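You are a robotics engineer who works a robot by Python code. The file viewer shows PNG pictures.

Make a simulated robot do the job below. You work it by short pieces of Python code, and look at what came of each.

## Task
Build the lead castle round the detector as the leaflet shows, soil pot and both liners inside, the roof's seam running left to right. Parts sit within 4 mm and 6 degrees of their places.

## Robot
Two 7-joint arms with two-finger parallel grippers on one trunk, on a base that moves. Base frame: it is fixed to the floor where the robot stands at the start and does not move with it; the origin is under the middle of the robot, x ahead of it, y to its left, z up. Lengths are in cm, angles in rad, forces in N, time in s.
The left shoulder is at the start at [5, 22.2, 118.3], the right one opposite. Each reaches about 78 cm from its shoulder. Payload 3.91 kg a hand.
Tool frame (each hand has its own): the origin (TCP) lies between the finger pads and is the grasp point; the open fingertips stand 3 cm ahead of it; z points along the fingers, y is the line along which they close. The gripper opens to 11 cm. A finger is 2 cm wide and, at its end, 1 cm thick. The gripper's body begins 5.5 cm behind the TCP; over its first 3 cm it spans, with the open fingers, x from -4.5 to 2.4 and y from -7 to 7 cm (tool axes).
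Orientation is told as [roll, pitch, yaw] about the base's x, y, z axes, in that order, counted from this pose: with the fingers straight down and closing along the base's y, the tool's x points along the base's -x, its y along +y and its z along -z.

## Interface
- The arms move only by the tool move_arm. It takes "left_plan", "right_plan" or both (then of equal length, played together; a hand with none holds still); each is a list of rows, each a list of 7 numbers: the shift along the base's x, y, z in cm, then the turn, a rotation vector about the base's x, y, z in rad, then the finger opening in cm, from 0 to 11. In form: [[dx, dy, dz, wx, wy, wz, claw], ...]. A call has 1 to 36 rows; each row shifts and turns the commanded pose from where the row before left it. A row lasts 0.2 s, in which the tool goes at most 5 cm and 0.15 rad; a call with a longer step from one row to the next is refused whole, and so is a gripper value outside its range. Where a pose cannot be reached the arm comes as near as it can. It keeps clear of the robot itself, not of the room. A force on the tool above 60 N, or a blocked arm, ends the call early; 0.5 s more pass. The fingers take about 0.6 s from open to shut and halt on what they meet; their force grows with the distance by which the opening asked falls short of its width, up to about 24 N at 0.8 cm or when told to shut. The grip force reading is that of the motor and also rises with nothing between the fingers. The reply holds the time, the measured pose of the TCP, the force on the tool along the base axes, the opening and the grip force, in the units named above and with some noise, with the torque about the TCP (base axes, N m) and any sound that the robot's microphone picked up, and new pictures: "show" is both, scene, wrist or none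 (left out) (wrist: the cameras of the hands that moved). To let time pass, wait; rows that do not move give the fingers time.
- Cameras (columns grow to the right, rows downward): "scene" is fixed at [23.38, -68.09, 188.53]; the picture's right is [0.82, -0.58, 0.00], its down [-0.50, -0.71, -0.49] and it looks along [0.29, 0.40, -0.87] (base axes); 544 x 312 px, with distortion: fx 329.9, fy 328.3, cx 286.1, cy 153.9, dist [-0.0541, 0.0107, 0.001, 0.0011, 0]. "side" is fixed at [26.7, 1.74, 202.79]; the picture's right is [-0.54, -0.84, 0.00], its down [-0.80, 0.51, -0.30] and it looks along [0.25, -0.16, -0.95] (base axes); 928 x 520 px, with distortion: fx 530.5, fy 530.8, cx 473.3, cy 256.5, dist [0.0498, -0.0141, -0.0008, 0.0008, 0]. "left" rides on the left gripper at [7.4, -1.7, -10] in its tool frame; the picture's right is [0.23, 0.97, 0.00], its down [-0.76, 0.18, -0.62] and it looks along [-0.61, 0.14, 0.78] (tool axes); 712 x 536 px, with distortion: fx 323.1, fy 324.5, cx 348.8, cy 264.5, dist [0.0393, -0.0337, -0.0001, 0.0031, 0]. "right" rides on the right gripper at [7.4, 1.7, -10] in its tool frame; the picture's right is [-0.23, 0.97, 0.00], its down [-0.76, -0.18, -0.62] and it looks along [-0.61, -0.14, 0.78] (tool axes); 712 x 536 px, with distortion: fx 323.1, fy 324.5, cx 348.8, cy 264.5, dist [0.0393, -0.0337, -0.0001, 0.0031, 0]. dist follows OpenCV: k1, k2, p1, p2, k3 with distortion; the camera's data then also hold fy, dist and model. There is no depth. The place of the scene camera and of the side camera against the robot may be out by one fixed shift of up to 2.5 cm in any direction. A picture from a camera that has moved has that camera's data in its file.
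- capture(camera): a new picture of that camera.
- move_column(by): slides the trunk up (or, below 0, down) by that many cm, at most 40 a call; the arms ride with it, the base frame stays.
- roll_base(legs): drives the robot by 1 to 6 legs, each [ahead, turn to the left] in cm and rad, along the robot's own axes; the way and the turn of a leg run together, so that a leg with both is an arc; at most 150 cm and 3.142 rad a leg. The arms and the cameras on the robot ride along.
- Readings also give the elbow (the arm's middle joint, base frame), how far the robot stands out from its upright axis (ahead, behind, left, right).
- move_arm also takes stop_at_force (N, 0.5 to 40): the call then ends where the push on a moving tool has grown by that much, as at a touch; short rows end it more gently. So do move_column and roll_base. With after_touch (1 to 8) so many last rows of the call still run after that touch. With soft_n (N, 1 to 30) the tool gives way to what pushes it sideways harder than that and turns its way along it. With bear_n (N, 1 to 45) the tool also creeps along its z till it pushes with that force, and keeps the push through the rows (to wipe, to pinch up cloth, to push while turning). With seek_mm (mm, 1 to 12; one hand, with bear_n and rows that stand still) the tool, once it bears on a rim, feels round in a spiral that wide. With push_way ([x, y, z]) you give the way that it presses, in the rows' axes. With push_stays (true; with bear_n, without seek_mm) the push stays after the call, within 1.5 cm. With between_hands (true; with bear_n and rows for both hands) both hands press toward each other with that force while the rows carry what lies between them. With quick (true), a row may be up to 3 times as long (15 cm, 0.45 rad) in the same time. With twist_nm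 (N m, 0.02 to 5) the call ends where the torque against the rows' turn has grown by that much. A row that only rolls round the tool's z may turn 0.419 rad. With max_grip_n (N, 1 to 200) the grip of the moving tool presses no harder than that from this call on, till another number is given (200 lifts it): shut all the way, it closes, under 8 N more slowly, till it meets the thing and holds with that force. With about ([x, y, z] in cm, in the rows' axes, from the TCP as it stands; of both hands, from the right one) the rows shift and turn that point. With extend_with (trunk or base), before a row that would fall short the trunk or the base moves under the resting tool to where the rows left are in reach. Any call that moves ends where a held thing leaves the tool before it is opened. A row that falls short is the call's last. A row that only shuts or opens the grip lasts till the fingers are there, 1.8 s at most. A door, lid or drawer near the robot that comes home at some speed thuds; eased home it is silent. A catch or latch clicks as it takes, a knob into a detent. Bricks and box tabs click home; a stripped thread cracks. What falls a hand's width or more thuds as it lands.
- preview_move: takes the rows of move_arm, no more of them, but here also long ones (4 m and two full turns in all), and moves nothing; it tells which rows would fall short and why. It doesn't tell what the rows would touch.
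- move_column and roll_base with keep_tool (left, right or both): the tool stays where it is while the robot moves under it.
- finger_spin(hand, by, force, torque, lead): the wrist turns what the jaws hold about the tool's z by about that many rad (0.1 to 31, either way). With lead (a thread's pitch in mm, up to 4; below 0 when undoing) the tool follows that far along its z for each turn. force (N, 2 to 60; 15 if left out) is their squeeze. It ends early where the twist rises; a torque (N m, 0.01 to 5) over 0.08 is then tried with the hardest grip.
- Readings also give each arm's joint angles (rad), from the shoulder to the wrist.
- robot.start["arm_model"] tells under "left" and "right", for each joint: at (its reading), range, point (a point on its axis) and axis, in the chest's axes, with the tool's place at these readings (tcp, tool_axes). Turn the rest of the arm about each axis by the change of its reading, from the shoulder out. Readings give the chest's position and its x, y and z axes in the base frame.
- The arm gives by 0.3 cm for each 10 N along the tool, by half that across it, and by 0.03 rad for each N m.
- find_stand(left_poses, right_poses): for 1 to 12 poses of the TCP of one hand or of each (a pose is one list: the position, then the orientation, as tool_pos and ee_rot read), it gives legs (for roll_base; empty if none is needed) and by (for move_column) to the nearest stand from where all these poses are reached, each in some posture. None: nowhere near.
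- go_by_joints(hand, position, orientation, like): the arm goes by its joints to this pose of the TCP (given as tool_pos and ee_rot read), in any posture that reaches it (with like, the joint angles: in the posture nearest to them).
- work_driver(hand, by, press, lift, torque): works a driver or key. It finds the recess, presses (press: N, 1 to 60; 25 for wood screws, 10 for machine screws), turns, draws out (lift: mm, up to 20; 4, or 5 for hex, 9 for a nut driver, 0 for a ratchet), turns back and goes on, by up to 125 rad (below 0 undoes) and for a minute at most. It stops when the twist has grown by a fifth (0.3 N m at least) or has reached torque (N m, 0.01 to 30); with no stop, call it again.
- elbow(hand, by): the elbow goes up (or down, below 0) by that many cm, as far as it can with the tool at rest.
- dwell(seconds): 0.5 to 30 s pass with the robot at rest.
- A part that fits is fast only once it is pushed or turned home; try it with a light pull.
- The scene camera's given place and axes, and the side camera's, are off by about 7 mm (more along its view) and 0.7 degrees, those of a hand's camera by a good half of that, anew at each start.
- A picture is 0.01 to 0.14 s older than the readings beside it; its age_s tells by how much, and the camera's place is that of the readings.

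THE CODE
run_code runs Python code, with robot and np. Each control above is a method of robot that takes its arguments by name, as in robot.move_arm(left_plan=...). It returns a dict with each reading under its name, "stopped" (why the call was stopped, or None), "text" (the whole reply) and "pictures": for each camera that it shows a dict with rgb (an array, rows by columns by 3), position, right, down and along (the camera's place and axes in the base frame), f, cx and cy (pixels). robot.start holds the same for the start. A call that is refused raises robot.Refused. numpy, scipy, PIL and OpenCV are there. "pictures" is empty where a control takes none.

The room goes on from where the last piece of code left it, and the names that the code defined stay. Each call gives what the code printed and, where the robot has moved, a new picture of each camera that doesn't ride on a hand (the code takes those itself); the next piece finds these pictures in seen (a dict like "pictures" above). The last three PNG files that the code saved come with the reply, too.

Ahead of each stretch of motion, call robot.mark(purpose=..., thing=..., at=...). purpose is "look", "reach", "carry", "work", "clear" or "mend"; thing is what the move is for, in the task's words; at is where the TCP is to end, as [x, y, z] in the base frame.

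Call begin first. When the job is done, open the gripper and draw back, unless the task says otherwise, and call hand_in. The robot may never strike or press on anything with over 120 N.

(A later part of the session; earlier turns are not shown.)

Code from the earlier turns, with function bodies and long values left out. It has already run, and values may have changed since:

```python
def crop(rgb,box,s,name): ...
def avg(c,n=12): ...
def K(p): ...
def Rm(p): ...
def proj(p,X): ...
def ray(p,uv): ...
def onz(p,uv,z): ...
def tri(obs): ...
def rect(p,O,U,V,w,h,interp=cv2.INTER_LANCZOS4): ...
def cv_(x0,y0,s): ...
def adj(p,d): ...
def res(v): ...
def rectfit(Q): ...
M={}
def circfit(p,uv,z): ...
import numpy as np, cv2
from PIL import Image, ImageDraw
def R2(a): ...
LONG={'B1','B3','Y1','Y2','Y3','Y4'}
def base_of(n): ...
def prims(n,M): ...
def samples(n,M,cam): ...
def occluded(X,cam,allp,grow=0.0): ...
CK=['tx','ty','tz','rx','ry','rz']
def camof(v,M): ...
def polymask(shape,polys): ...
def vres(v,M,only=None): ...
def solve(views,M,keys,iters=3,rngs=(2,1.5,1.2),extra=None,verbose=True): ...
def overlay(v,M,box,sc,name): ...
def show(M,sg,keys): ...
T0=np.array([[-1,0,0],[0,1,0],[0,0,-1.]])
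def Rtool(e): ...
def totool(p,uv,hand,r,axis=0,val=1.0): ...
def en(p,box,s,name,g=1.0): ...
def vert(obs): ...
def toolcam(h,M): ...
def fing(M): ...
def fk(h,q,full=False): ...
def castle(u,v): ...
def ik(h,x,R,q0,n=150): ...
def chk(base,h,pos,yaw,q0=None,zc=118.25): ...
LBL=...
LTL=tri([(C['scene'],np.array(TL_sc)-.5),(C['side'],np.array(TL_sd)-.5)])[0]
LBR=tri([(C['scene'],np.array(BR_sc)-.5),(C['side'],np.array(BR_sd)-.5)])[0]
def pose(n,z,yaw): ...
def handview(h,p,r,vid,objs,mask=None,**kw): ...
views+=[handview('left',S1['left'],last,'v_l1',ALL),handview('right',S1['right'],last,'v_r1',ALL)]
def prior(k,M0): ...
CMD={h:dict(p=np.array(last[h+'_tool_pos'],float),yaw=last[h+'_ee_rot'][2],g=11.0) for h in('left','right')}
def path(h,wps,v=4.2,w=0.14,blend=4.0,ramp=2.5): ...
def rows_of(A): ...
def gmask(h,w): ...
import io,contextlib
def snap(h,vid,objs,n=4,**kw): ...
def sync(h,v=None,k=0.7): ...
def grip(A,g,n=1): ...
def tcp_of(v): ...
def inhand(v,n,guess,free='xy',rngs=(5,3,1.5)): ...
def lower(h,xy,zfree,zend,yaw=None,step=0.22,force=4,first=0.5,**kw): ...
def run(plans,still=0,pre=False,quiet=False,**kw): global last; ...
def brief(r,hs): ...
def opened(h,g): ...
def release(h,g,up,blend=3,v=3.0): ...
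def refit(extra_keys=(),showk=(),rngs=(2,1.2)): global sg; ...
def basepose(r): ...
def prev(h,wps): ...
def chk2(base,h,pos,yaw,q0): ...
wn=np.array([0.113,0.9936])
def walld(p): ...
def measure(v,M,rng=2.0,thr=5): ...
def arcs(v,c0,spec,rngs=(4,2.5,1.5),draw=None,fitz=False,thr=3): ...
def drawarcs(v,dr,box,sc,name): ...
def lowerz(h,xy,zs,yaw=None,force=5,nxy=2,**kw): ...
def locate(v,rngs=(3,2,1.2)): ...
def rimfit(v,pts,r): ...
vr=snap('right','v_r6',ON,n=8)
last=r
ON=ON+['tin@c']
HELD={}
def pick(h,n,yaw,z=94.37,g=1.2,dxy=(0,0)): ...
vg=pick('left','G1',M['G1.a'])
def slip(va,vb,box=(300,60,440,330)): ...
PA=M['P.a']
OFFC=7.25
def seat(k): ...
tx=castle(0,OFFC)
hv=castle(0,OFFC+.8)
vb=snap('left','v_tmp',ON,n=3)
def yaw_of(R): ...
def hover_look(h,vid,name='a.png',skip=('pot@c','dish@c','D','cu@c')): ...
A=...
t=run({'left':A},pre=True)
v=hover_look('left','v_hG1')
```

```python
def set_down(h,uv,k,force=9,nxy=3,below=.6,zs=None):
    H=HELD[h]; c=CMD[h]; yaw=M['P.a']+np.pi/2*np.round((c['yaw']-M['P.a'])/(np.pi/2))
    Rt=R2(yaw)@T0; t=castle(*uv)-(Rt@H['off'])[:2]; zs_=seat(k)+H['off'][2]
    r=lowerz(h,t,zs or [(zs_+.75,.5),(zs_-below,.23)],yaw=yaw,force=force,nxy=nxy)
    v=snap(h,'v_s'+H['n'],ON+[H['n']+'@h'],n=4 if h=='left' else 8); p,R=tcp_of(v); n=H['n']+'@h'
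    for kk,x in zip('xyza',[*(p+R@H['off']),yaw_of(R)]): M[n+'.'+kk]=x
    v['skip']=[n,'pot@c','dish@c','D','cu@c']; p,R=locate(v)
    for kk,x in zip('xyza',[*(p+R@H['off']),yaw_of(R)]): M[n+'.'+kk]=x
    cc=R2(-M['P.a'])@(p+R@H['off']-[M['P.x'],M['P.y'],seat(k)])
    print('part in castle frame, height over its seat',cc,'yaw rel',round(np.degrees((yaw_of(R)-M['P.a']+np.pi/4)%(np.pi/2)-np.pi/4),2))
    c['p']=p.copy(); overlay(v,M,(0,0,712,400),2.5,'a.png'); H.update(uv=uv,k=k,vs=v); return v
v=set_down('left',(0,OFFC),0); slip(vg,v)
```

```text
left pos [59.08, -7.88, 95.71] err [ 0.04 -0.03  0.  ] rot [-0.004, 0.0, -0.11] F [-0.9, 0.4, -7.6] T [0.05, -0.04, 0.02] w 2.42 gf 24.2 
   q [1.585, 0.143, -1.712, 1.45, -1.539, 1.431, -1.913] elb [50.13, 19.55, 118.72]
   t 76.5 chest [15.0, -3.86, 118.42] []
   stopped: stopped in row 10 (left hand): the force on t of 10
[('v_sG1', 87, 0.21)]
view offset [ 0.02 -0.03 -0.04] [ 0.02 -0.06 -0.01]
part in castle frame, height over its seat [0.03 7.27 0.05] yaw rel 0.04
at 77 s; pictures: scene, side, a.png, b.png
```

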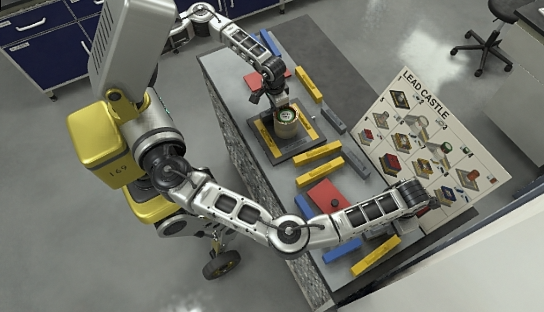

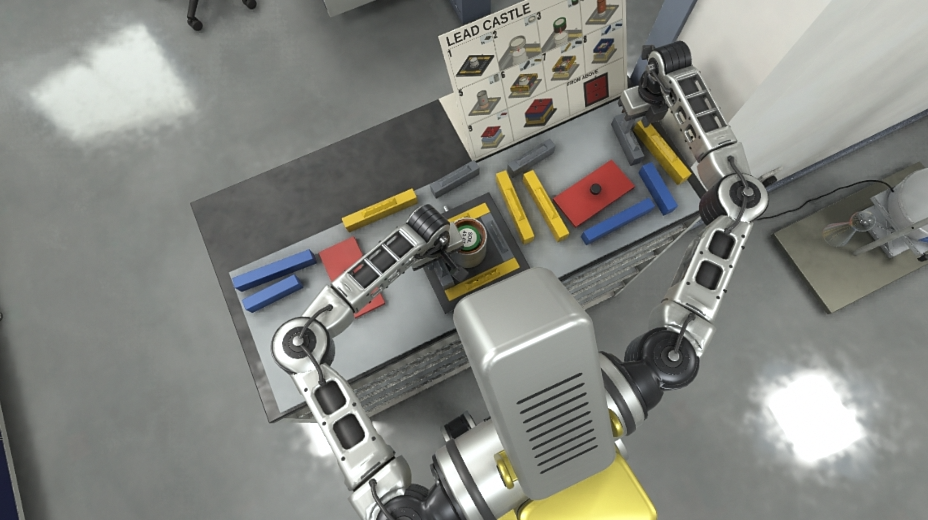

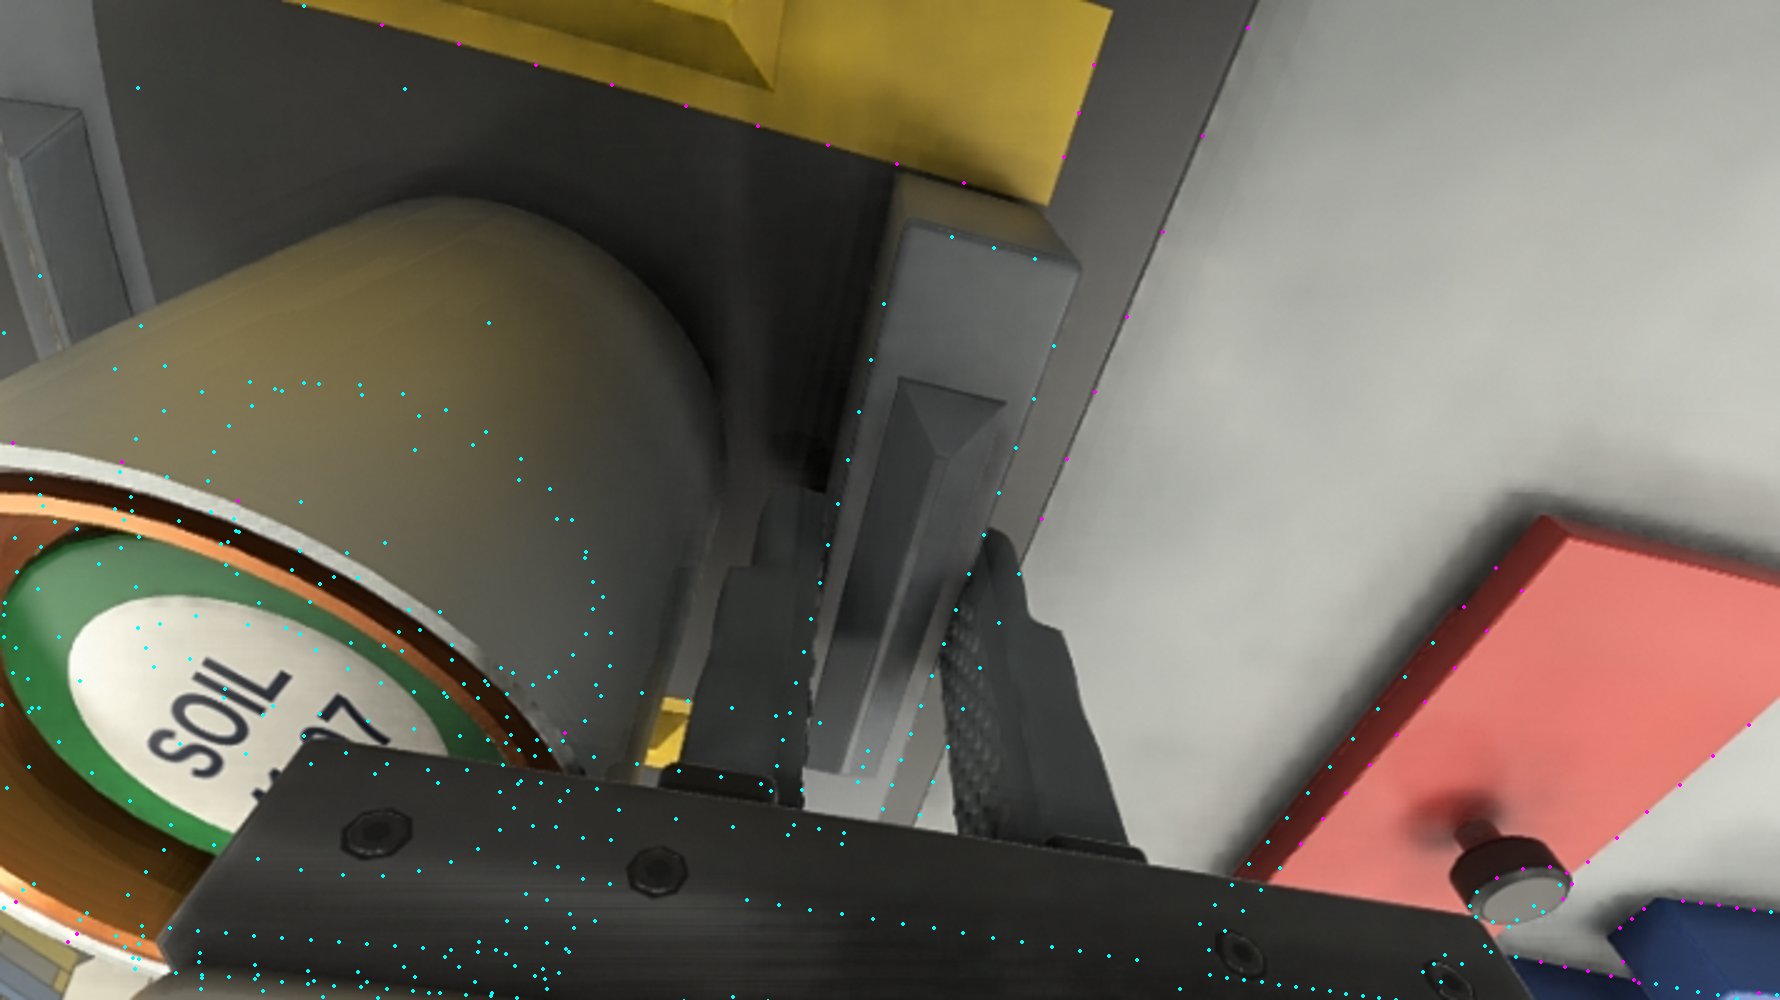

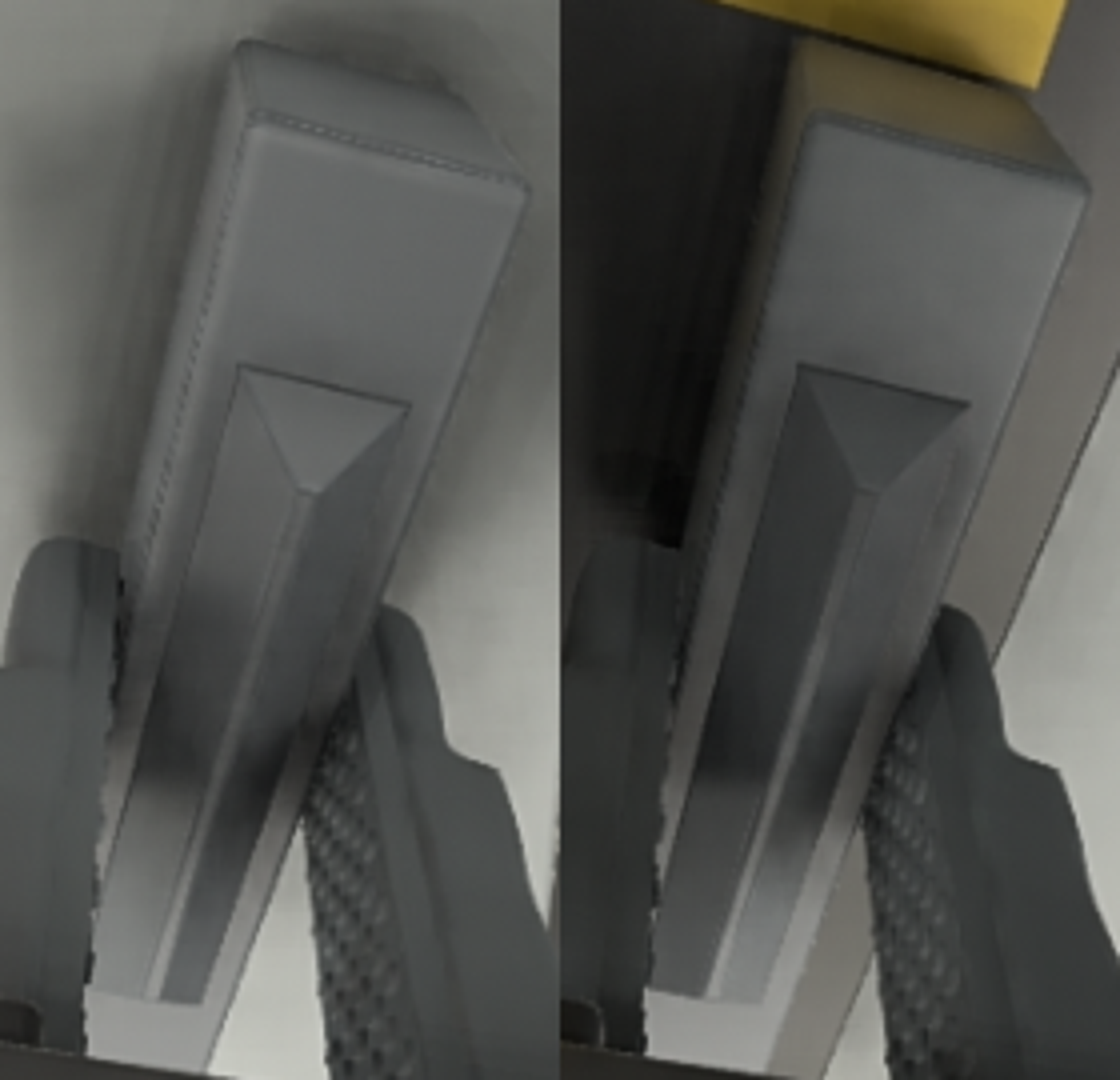

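```python
PLACED={}
def let_go(h,thing,g=3.05):
    H=HELD[h]; u=np.array(H['uv'],float); out=R2(M['P.a'])[:2,:2]@(u/np.linalg.norm(u)); c=CMD[h]; n=H['n']+'@c'
    x,y=castle(*H['uv'])
    for kk,val in zip('xyza',[x,y,seat(H['k']),M['P.a']+(np.pi/2 if abs(u[0])>abs(u[1]) else 0)]): M[n+'.'+kk]=val
    ON.append(n); PLACED[n]=(H['uv'],H['k'])
    robot.mark(purpose="clear",thing=thing,at=[*(c['p'][:2]+out*.08),c['p'][2]+4])
    A=opened(h,g); A[1,:2]+=out*.07; A=np.vstack([A,A[-1:]]); run({h:A},quiet=True)
    return out
out=let_go('left','short grey brick')
b=np.array([14.97,-3.8]); pre=b+R2(.2)[:2,:2]@(np.array([M['Y1.x'],M['Y1.y']])-b); print(pre)
c=CMD['left']['p']
A=path('left',[(None,None,101.3),(c[0]+3,c[1]+6,103,PA+.3,3.6),(pre[0],pre[1],102,M['Y1.a']+.2,4.2)],blend=[1.8,3])
t=run({'left':A},pre=True); assert 'every row' in t
run({'left':A})
robot.mark(purpose="reach",thing="short grey brick",at=[M['G4.x'],M['G4.y'],94.37])
CMD['right']['p']=tcp_of(vr)[0].copy()
vg=pick('right','G4',M['G4.a']-np.pi)
overlay(vg,M,(150,0,560,400),2.5,'a.png')
with contextlib.redirect_stdout(io.StringIO()): ps=avg('side',3)
en(ps,(400,185,540,315),7,'b.png')
```

```text
[75.36  8.71]
16 rows: every row is in reach
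left pos [75.16, 8.65, 102.17] err [-0.2  -0.06  0.17] rot [0.002, -0.002, 1.642] F [-0.3, -0.9, -0.9] T [0.02, 0.0, -0.03] w 4.13 gf 0.1 
   q [1.663, 0.251, -1.686, 0.803, -1.445, 1.569, -0.922] elb [50.17, 22.75, 120.92]
   t 80.9 chest [14.96, -3.86, 118.43] []
right pos [60.99, -60.74, 94.37] err [ 0.05 -0.01  0.  ] rot [0.001, 0.001, 2.894] F [0.1, -1.5, 0.7] T [0.02, -0.01, -0.02] w 2.41 gf 24.0 
   q [1.447, 1.101, -1.564, 0.908, -1.552, 1.452, 0.019] elb [33.61, -52.17, 116.72]
   t 83.1 chest [14.96, -3.87, 118.43] []
[('v_gG4', 62, 0.29)]
view offset [-0.03 -0.01 -0.01] [-0.05  0.   -0.04]
offset in tool [ 0.01 -0.02  4.4 ]
at 83 s; pictures: scene, side, a.png, b.png
```

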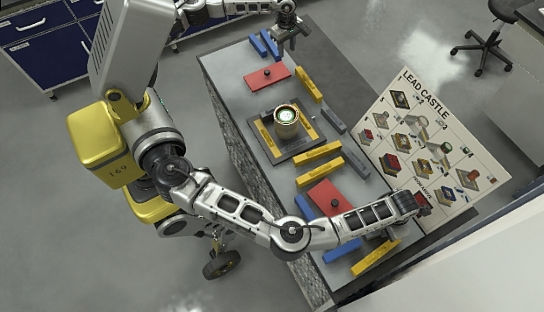

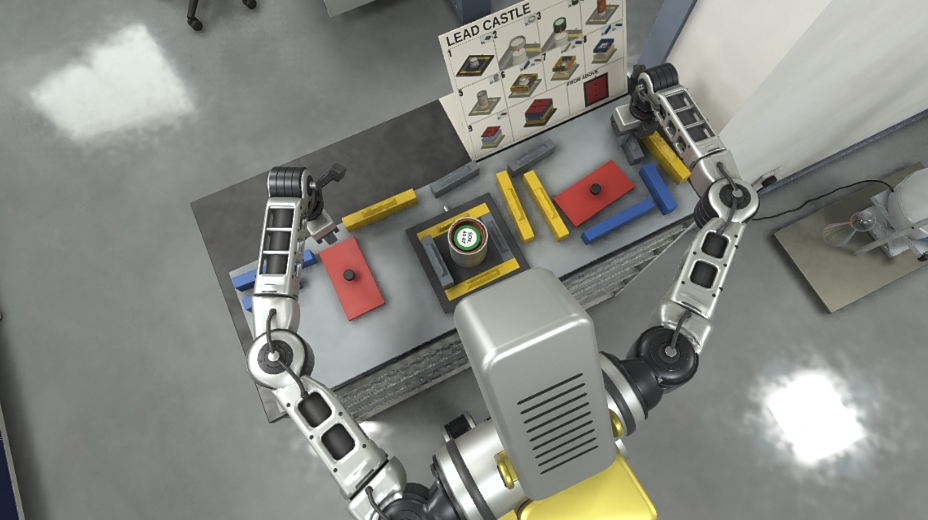

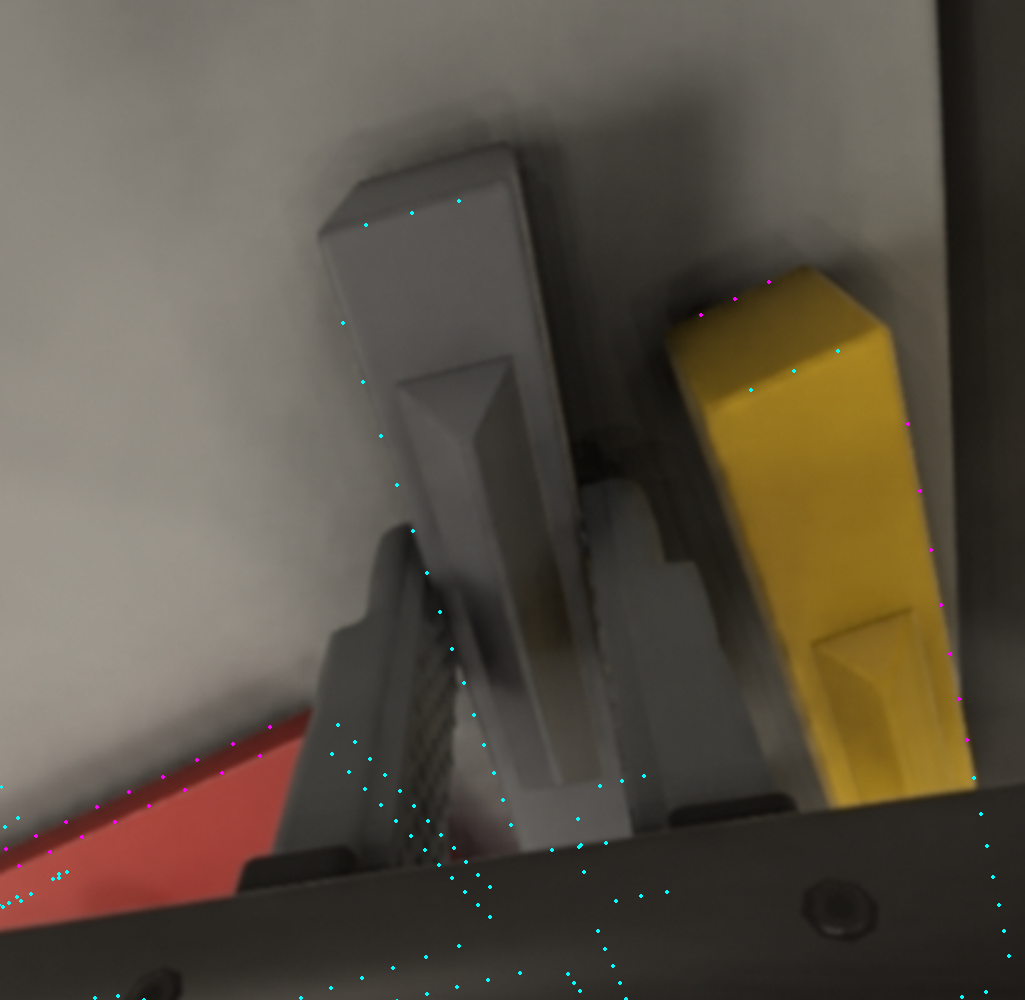

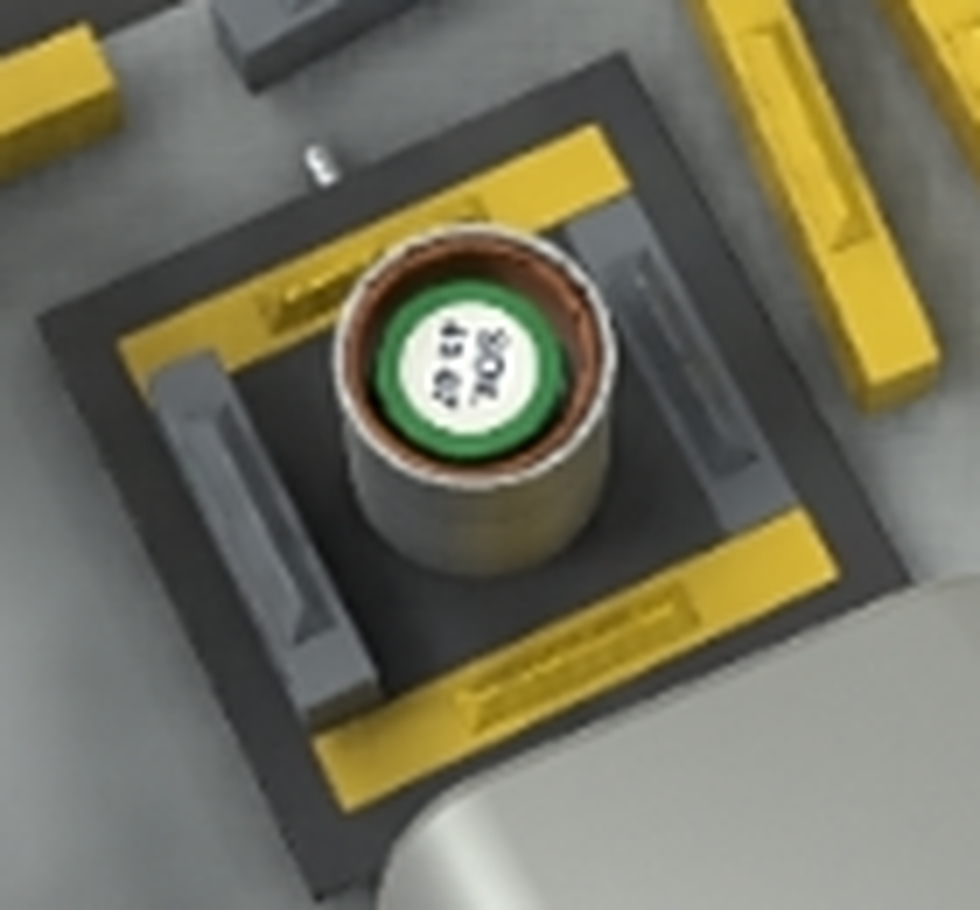

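```python
def carry(h,thing,uv,k,yaw,via=(),zc=None,v=3.6,outo=.8,hz=2.3,app=7,lift_xy=None):
    H=HELD[h]; u=np.array(uv,float); un=u/np.linalg.norm(u); zs_=seat(k)+H['off'][2]
    zc=zc or max(100.3,zs_+hz+1.6); hv=castle(*(u+un*outo)); ap=castle(*(u+un*(outo+app)))
    robot.mark(purpose="carry",thing=thing,at=[*castle(*uv),zs_])
    W=[(None,None,zc)]+list(via)+([(ap[0],ap[1],zc,yaw)] if app else [])+[(hv[0],hv[1],max(zs_+hz+1.2,zc-.7),yaw),(hv[0],hv[1],zs_+hz,yaw)]
    A=path(h,W,blend=[min(3,(zc-CMD[h]['p'][2])*.45)]+[3]*(len(W)-3)+[1],v=v)
    t=run({h:A},pre=True); assert 'every row' in t
    run({h:A}); v_=hover_look(h,'v_h'+H['n']); slip(H['vg'],v_); return v_
v=carry('right','short grey brick',(0,-OFFC),0,PA-np.pi)
```

```text
15 rows: every row is in reach
right pos [57.5, -23.08, 97.91] err [ 0.16 -0.03 -0.07] rot [0.002, 0.004, 3.03] F [-0.3, -0.2, -11.1] T [-0.01, 0.0, 0.02] w 2.41 gf 24.3 
   q [1.513, 0.787, -1.567, 1.855, -1.625, 1.546, 1.147] elb [40.81, -46.53, 117.32]
   t 86.8 chest [15.0, -3.76, 118.88] []
[('v_hG4', 145, 0.27)]
view offset [ 0.02  0.02 -0.01] [ 0.02 -0.08 -0.08]
tcp [ 57.47 -22.95  97.83] part in castle frame [ 0.15 -7.92  2.15] yaw rel -0.02 tilt [0.01 0.  ]
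at 87 s; pictures: scene, side, a.png, b.png
```

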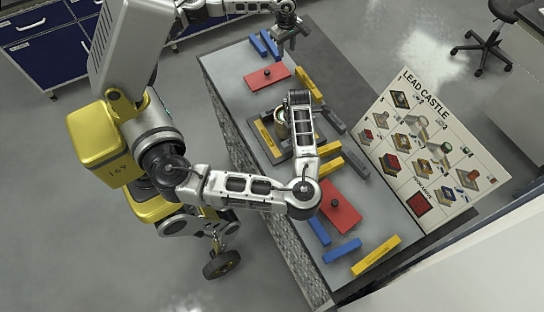

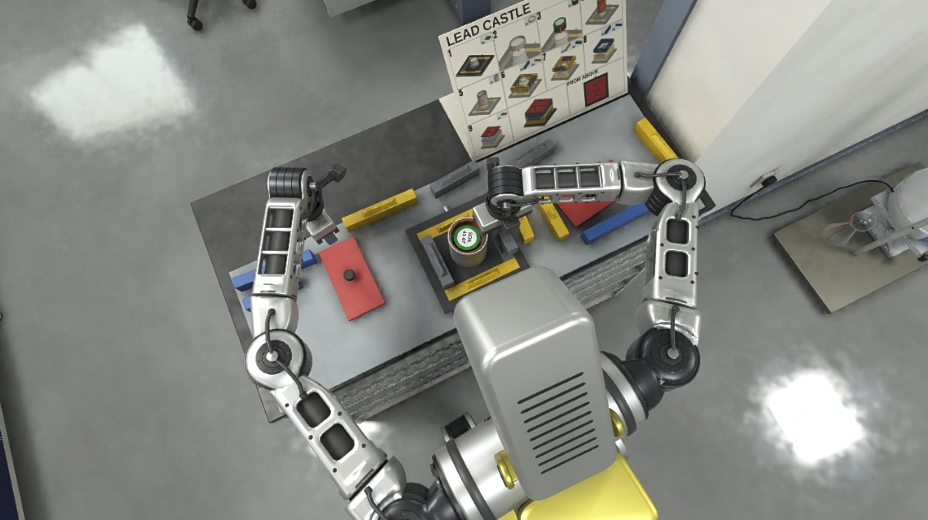

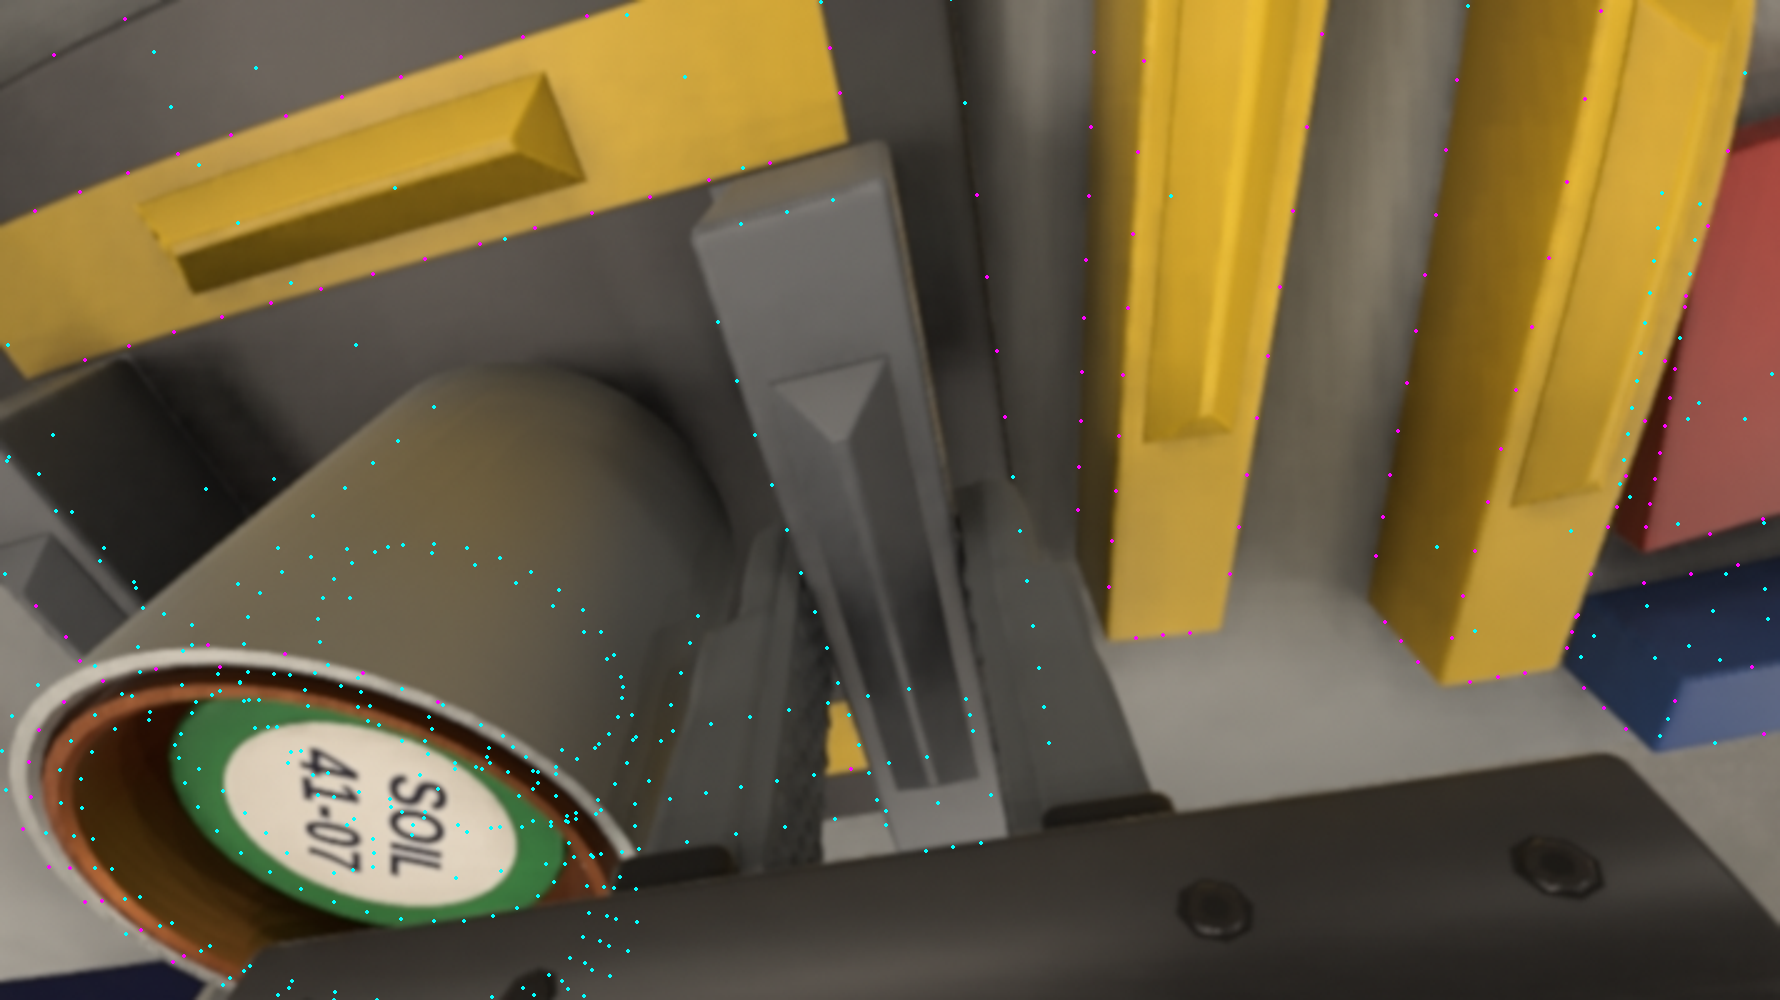

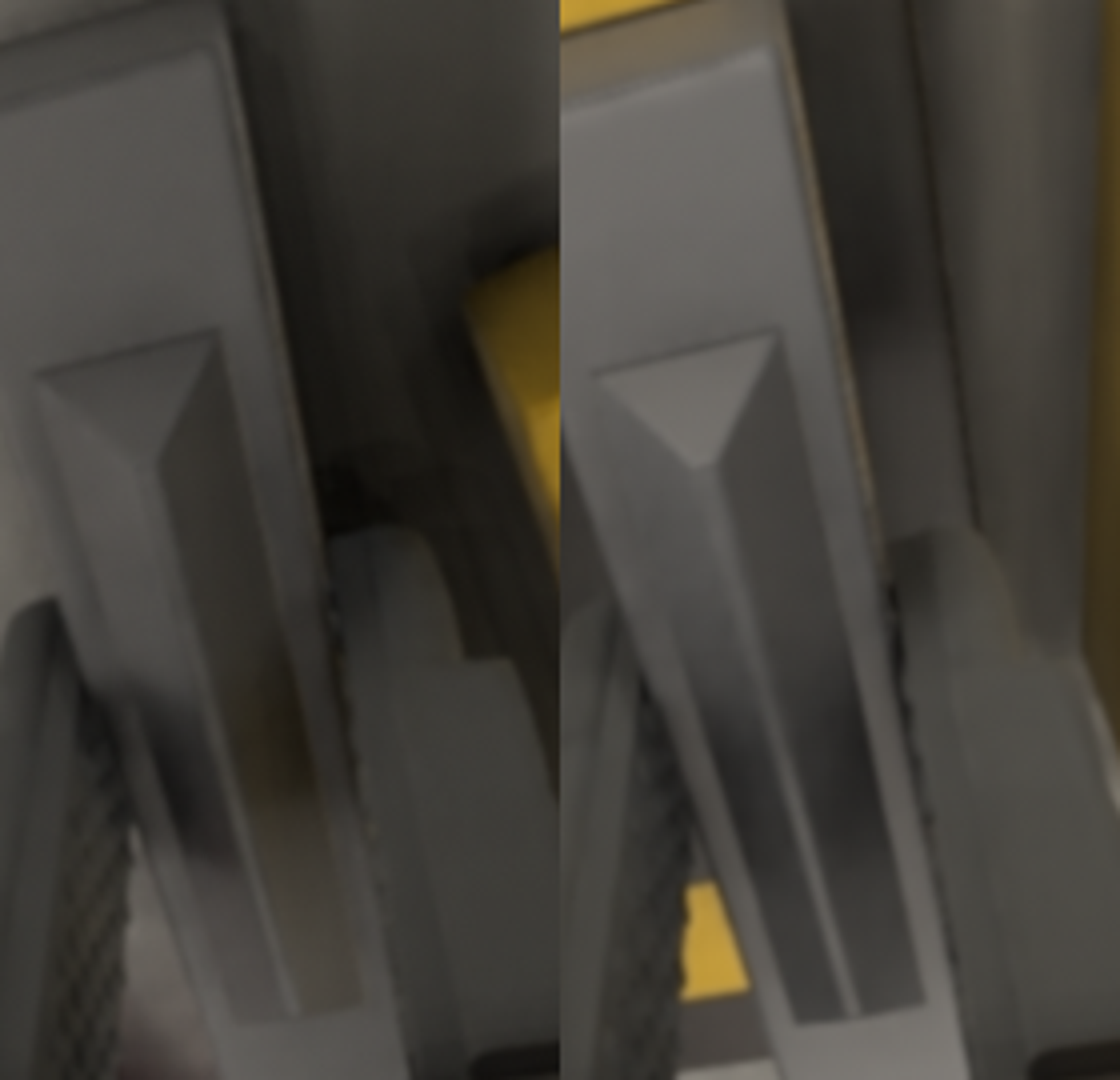

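```python
def seated(h,tol=.22):
    H=HELD[h]; n=H['n']+'@h'; c=R2(-M['P.a'])@np.array([M[n+'.x']-M['P.x'],M[n+'.y']-M['P.y'],M[n+'.z']-seat(H['k'])])
    assert abs(c[2])<tol and np.linalg.norm(c[:2]-H['uv'])<tol, c
def approach(h,thing,n,yaw,W,g=3.8,zh=99.0,blend=None,v=4.2,fit=True,name='b.png'):
    robot.mark(purpose="reach",thing=thing,at=[M[n+'.x'],M[n+'.y'],94.37])
    W=list(W)+[(M[n+'.x'],M[n+'.y'],zh,yaw,g)]
    A=path(h,W,blend=blend or [1.5]+[3]*(len(W)-2),v=v)
    t=run({h:A},pre=True); assert 'every row' in t
    run({h:A})
    v_=snap(h,'v_a'+n,ON,n=4 if h=='left' else 8); v_['skip']=[m for m in ON if '@' in m]; views.append(v_)
    ks=[n+'.'+k for k in 'xya']+[v_['id']+'.'+k for k in CK]; old=np.array([M[k] for k in ks[:3]])
    sg=solve([u for u in views if n in u['objs']],M,ks,rngs=(2,1.2),verbose=False); show(M,sg,ks); print('moved by',np.array([M[k] for k in ks[:3]])-old)
    p,R=tcp_of(v_); y=yaw_of(R); CMD[h]['yaw']=y+2*np.pi*np.round((CMD[h]['yaw']-y)/(2*np.pi)); CMD[h]['p']=p.copy()
    overlay(v_,M,(0,0,712,400),2.5,name); return v_
v=set_down('right',(0,-OFFC),0); seated('right')
let_go('right','short grey brick')
va=approach('right','long yellow brick','Y2',M['Y2.a']-np.pi,[(None,None,100.6)],zh=99.6,blend=[1.2])
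```

```text
right pos [57.35, -22.17, 95.78] err [-0.07  0.1   0.  ] rot [0.002, 0.004, 3.03] F [-1.9, 1.3, -8.8] T [0.03, 0.05, -0.01] w 2.41 gf 23.9 
   q [1.475, 0.77, -1.583, 1.847, -1.662, 1.513, 1.159] elb [40.98, -46.01, 116.52]
   t 89.2 chest [14.99, -3.74, 118.86] []
   stopped: stopped in row 9 (right hand): the force on t of 9
[('v_sG4', 111, 0.24)]
view offset [ 0.05 -0.08  0.02] [ 0.01 -0.08 -0.05]
part in castle frame, height over its seat [ 0.02 -7.28  0.15] yaw rel 0.0
5 rows: every row is in reach
right pos [61.19, -29.38, 99.58] err [ 0.11 -0.08 -0.02] rot [-0.005, 0.001, 2.931] F [-0.5, 0.0, 1.2] T [0.03, -0.03, 0.02] w 3.72 gf 0.1 
   q [1.531, 0.873, -1.522, 1.686, -1.592, 1.588, 0.99] elb [39.23, -48.21, 118.24]
   t 91.5 chest [14.96, -3.72, 118.87] []
Y2.x 61.08±0.02; Y2.y -29.30±0.01; Y2.a -12.09±0.08; v_aY2.tx -0.03±0.02; v_aY2.ty -0.06±0.02; v_aY2.tz -0.02±0.02; v_aY2.rx -0.01±0.04; v_aY2.ry 0.00±0.06; v_aY2.rz -0.09±0.03
moved by [ 0.  0. -0.]
at 91 s; pictures: scene, side, a.png, b.png
```

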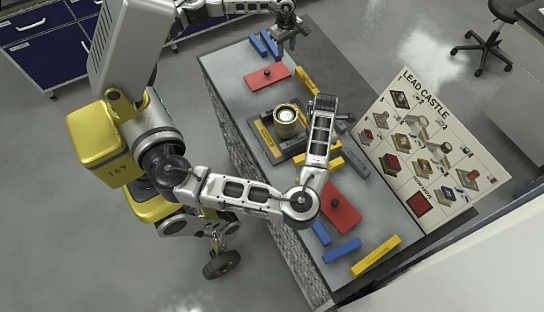

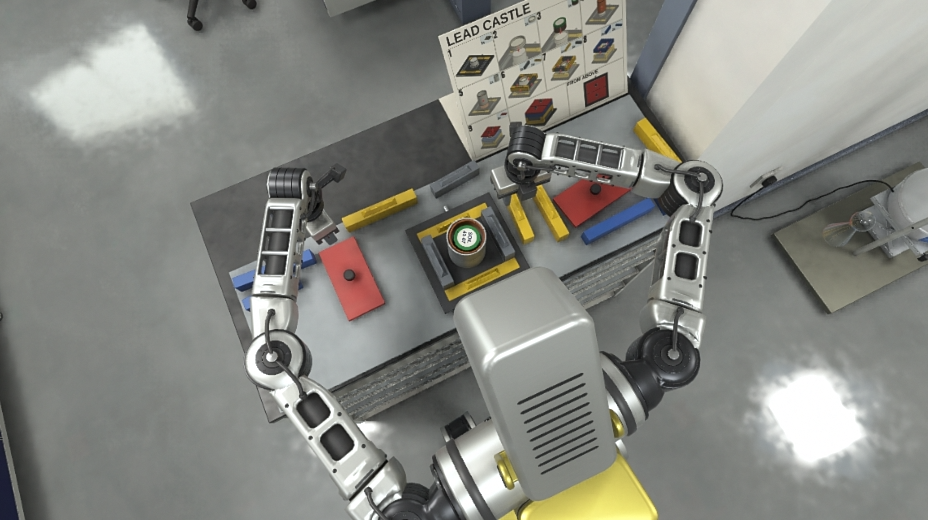

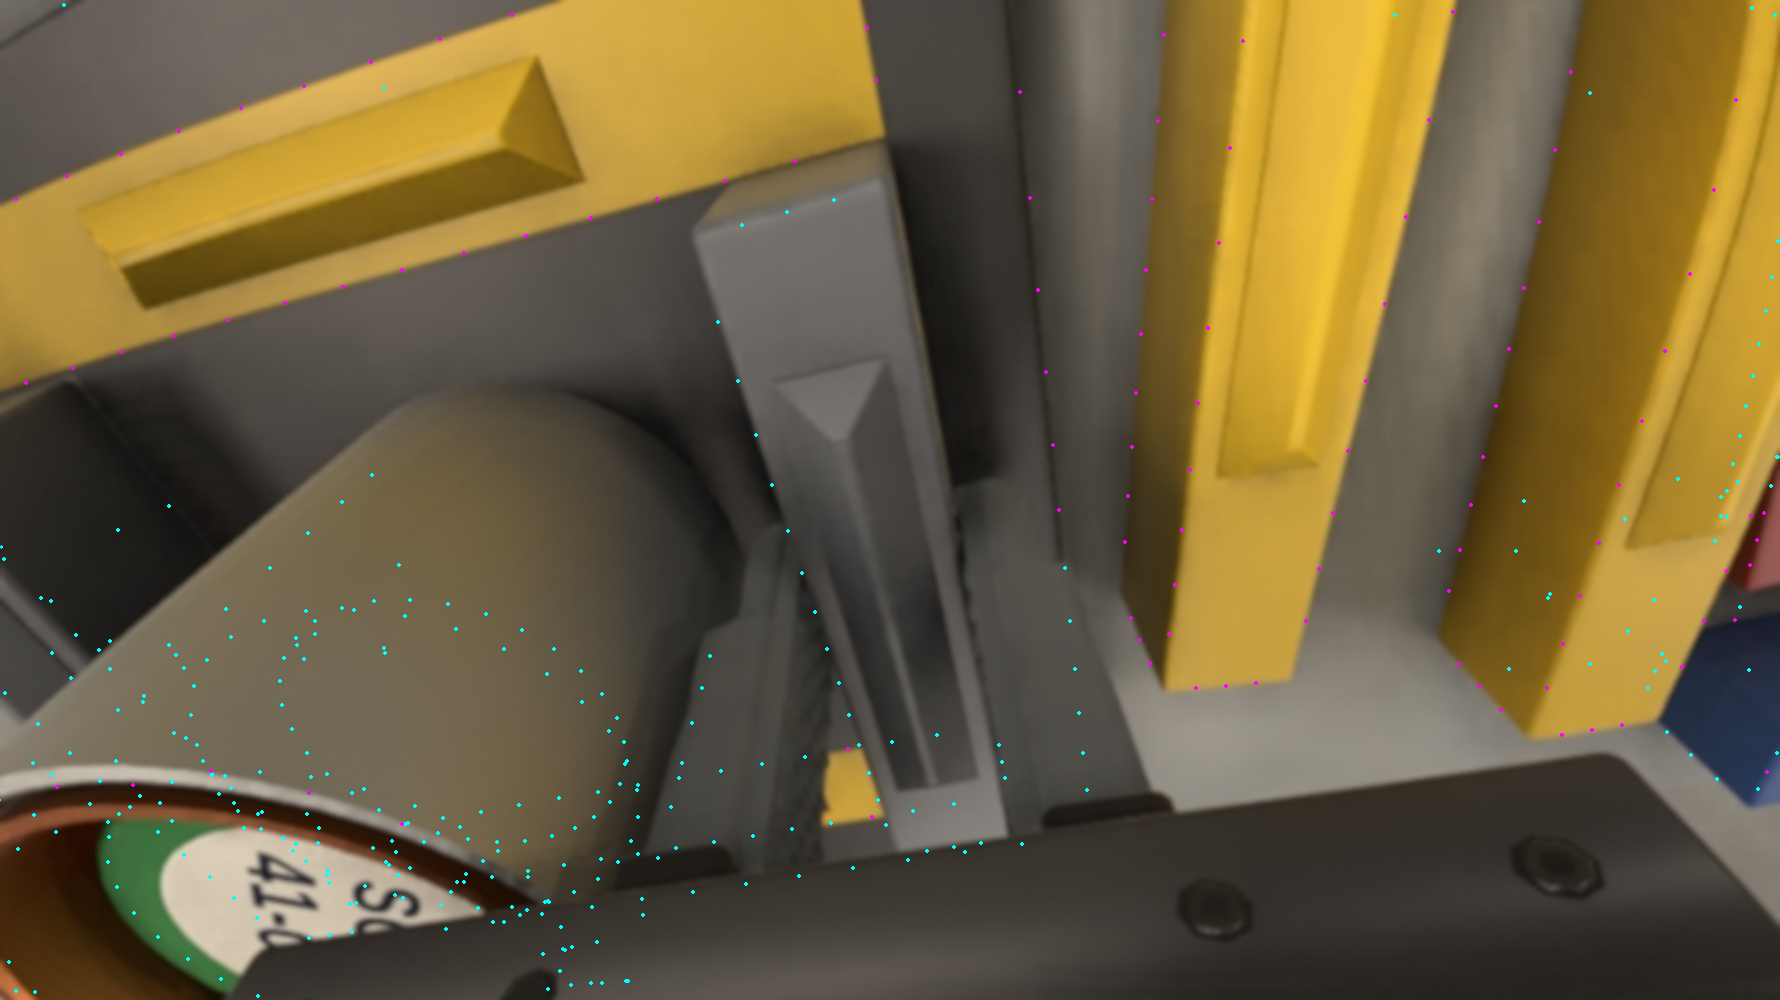

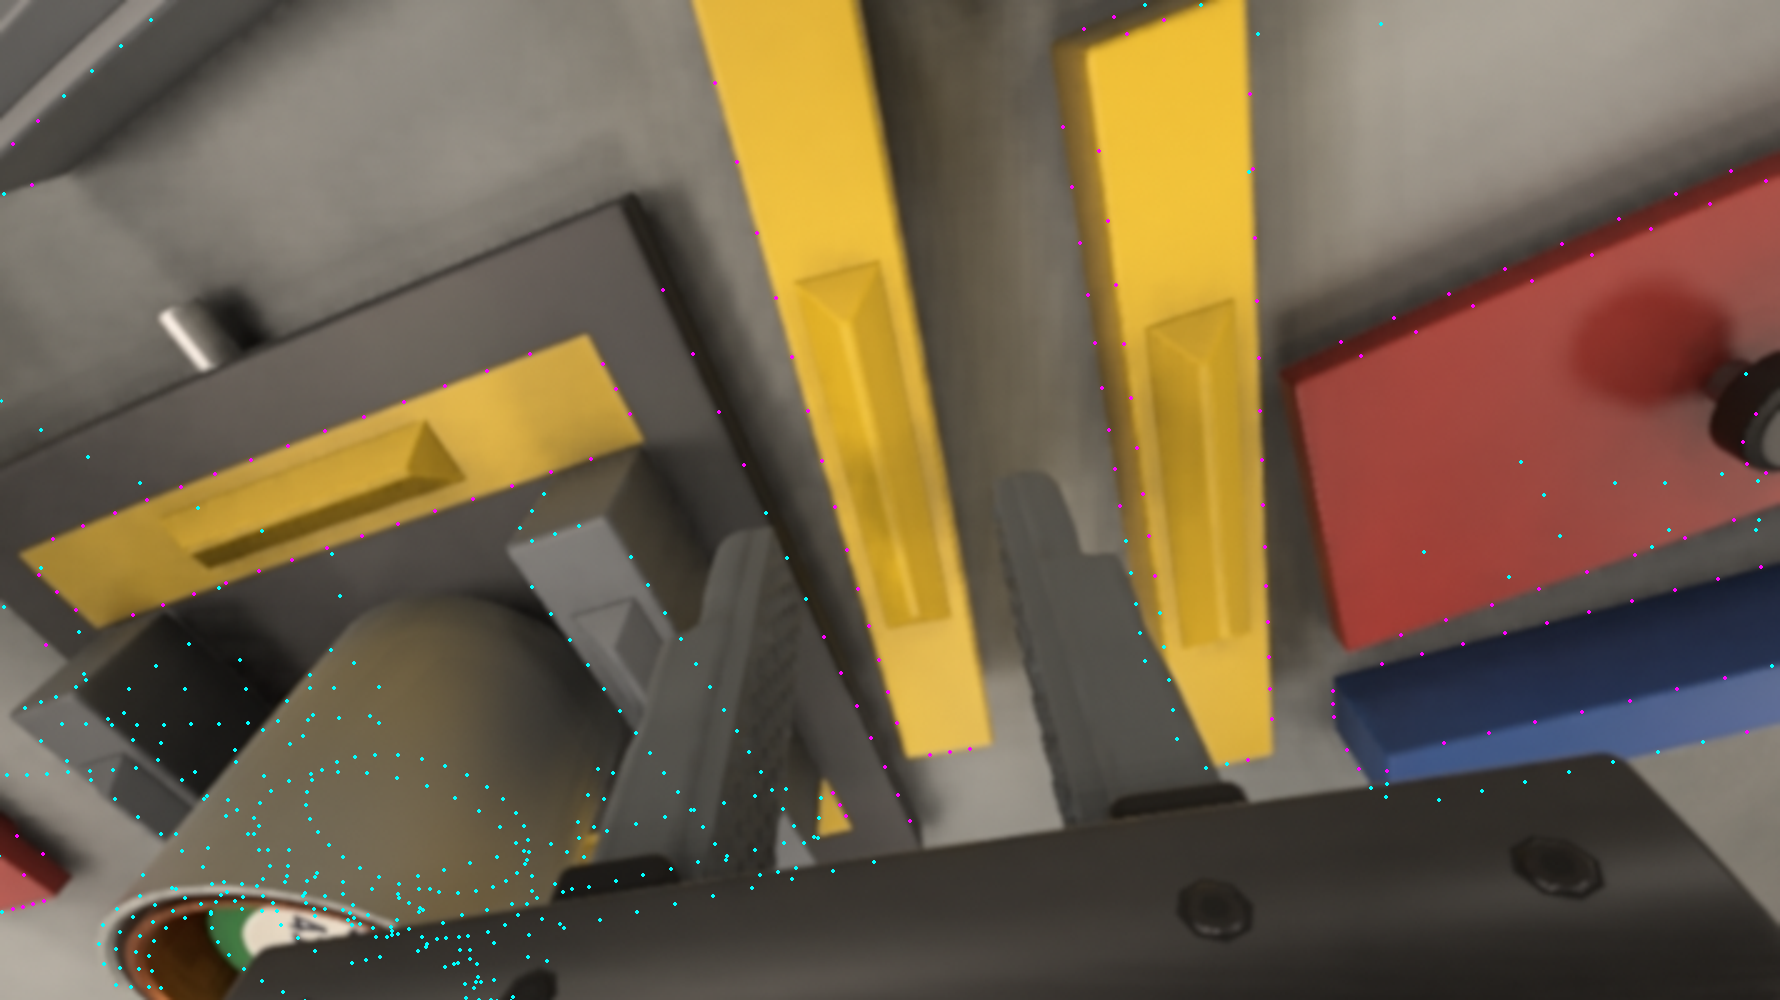

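```python
def sdist(X,q):
    if q[0]=='box':
        c,a,L,W,H=q[1:]; o=np.abs((X-c-[0,0,H/2])@R2(a))-[L/2,W/2,H/2]
    elif q[0]=='cyl':
        c,r,h=q[1:4]; o=np.c_[np.linalg.norm((X-c)[:,:2],axis=1)-r,np.abs(X[:,2]-c[2]-h/2)-h/2]
    else: return np.full(len(X),99.)
    return np.linalg.norm(np.maximum(o,0),axis=1)+np.minimum(o.max(1),0)
def boxpts(x0,x1,y0,y1,z0,z1,s=.7):
    g=np.stack(np.meshgrid(*[np.linspace(a,b,max(2,int(abs(b-a)/s)+1)) for a,b in((x0,x1),(y0,y1),(z0,z1))],indexing='ij'),-1)
    m=np.ones(g.shape[:3],bool); m[1:-1,1:-1,1:-1]=False; return g[m]
ln=np.cross(LBR-LBL,LTL-LBL); ln/=np.linalg.norm(ln); ln*=-np.sign(ln[0])
def clearance(h,A,held=True,w=None):
    parts={}; sy=-1 if h=='left' else 1
    if held:
        H=HELD[h]; b=base_of(H['n']); o=H['off']
        if b[0]=='R':
            L,W=(8.5,4.25) if not H.get('cross') else (4.25,8.5); parts['part']=boxpts(-L,L,-W,W,-1.35,0)+o
        else: L=(17.0 if b in LONG else 11.85)/2; parts['part']=boxpts(-L,L,-1.24,1.24,-3.37,0)+o
    parts['body']=np.vstack([boxpts(-4.5,2.4,-6,6,-12,-5.5,1.2),boxpts(5.4,9.8,sy*1.7-2.3,sy*1.7+2.3,-13,-8,1.2)])
    t=np.linspace(0,len(A)-1,4*len(A)); B=np.stack([np.interp(t,np.arange(len(A)),A[:,i]) for i in range(5)],1); res={}
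    sc=[]
    for n in ON:
        for q in prims(n,M):
            sc.append((n,q))
            if q[0]=='box' and n[0] in 'GY': sc.append((n,('box',q[1]+[0,0,q[5]],q[2],7.3,.8,.72)))
    for i,b in enumerate(B):
        ww=w if w else (2.42 if held else b[4]); R=R2(b[3])@T0
        parts['fing']=np.vstack([boxpts(-1,1,s*ww/2,s*(ww/2+th),z0,z1,.5) for s in(1,-1) for th,z0,z1 in((1.0,0,3),(1.5,-5.5,0))])
        for k,Pn in parts.items():
            X=b[:3]+Pn@R.T
            ds=[(sdist(X,q).min(),n) for n,q in sc if q[0] in('box','cyl') and np.linalg.norm(q[1][:2]-b[:2])<26]
            u=(X-LBL)@(LBR-LBL)/np.linalg.norm(LBR-LBL); dl=np.hypot((X-LBL)@ln,np.maximum(0,-u)); ds.append((dl.min(),'leaflet'))
            ds.append((((X[:,:2]-[48.73,-72.71])@wn).min(),'wall'))
            for dd,n in ds:
                if dd<res.get((k,n),(9,))[0]: res[(k,n)]=(dd,round(t[i],1))
    print('clearance',[(k,n,round(float(dd),2),float(tt)) for (k,n),(dd,tt) in sorted(res.items(),key=lambda e:e[1][0])[:7]])
    return min(e[0] for e in res.values()) if res else 9
robot.mark(purpose="reach",thing="long yellow brick",at=[M['Y2.x'],M['Y2.y'],94.37])
vg=pick('right','Y2',M['Y2.a']-np.pi,z=94.42)
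robot.mark(purpose="carry",thing="long yellow brick",at=[*castle(OFFC,0),seat(0)+4.4])
run({'right':path('right',[(None,None,96.0)],v=1.5)})
vb=snap('right','v_tmp',ON,n=4); slip(vg,vb,(280,20,420,330))
```

```text
right pos [61.12, -29.32, 94.39] err [ 0.04 -0.02 -0.03] rot [-0.001, -0.001, 2.933] F [-0.4, -3.3, -0.4] T [0.07, -0.01, -0.02] w 2.44 gf 23.5 
   q [1.433, 0.857, -1.56, 1.663, -1.669, 1.485, 0.986] elb [39.28, -47.97, 115.98]
   t 93.5 chest [14.95, -3.76, 118.87] []
[('v_gY2', 111, 0.4)]
view offset [ 0.02 -0.01 -0.05] [-0.02 -0.05 -0.09]
offset in tool [-0.06 -0.01  4.29]
right pos [61.35, -29.13, 95.89] err [ 0.24  0.2  -0.11] rot [-0.003, -0.002, 2.935] F [-0.4, -0.1, -15.5] T [0.04, -0.04, -0.01] w 2.44 gf 23.9 
   q [1.457, 0.855, -1.543, 1.672, -1.648, 1.52, 0.993] elb [39.46, -48.04, 116.38]
   t 94.6 chest [14.89, -3.96, 118.77] []
at 95 s; pictures: scene, side, b.png
```

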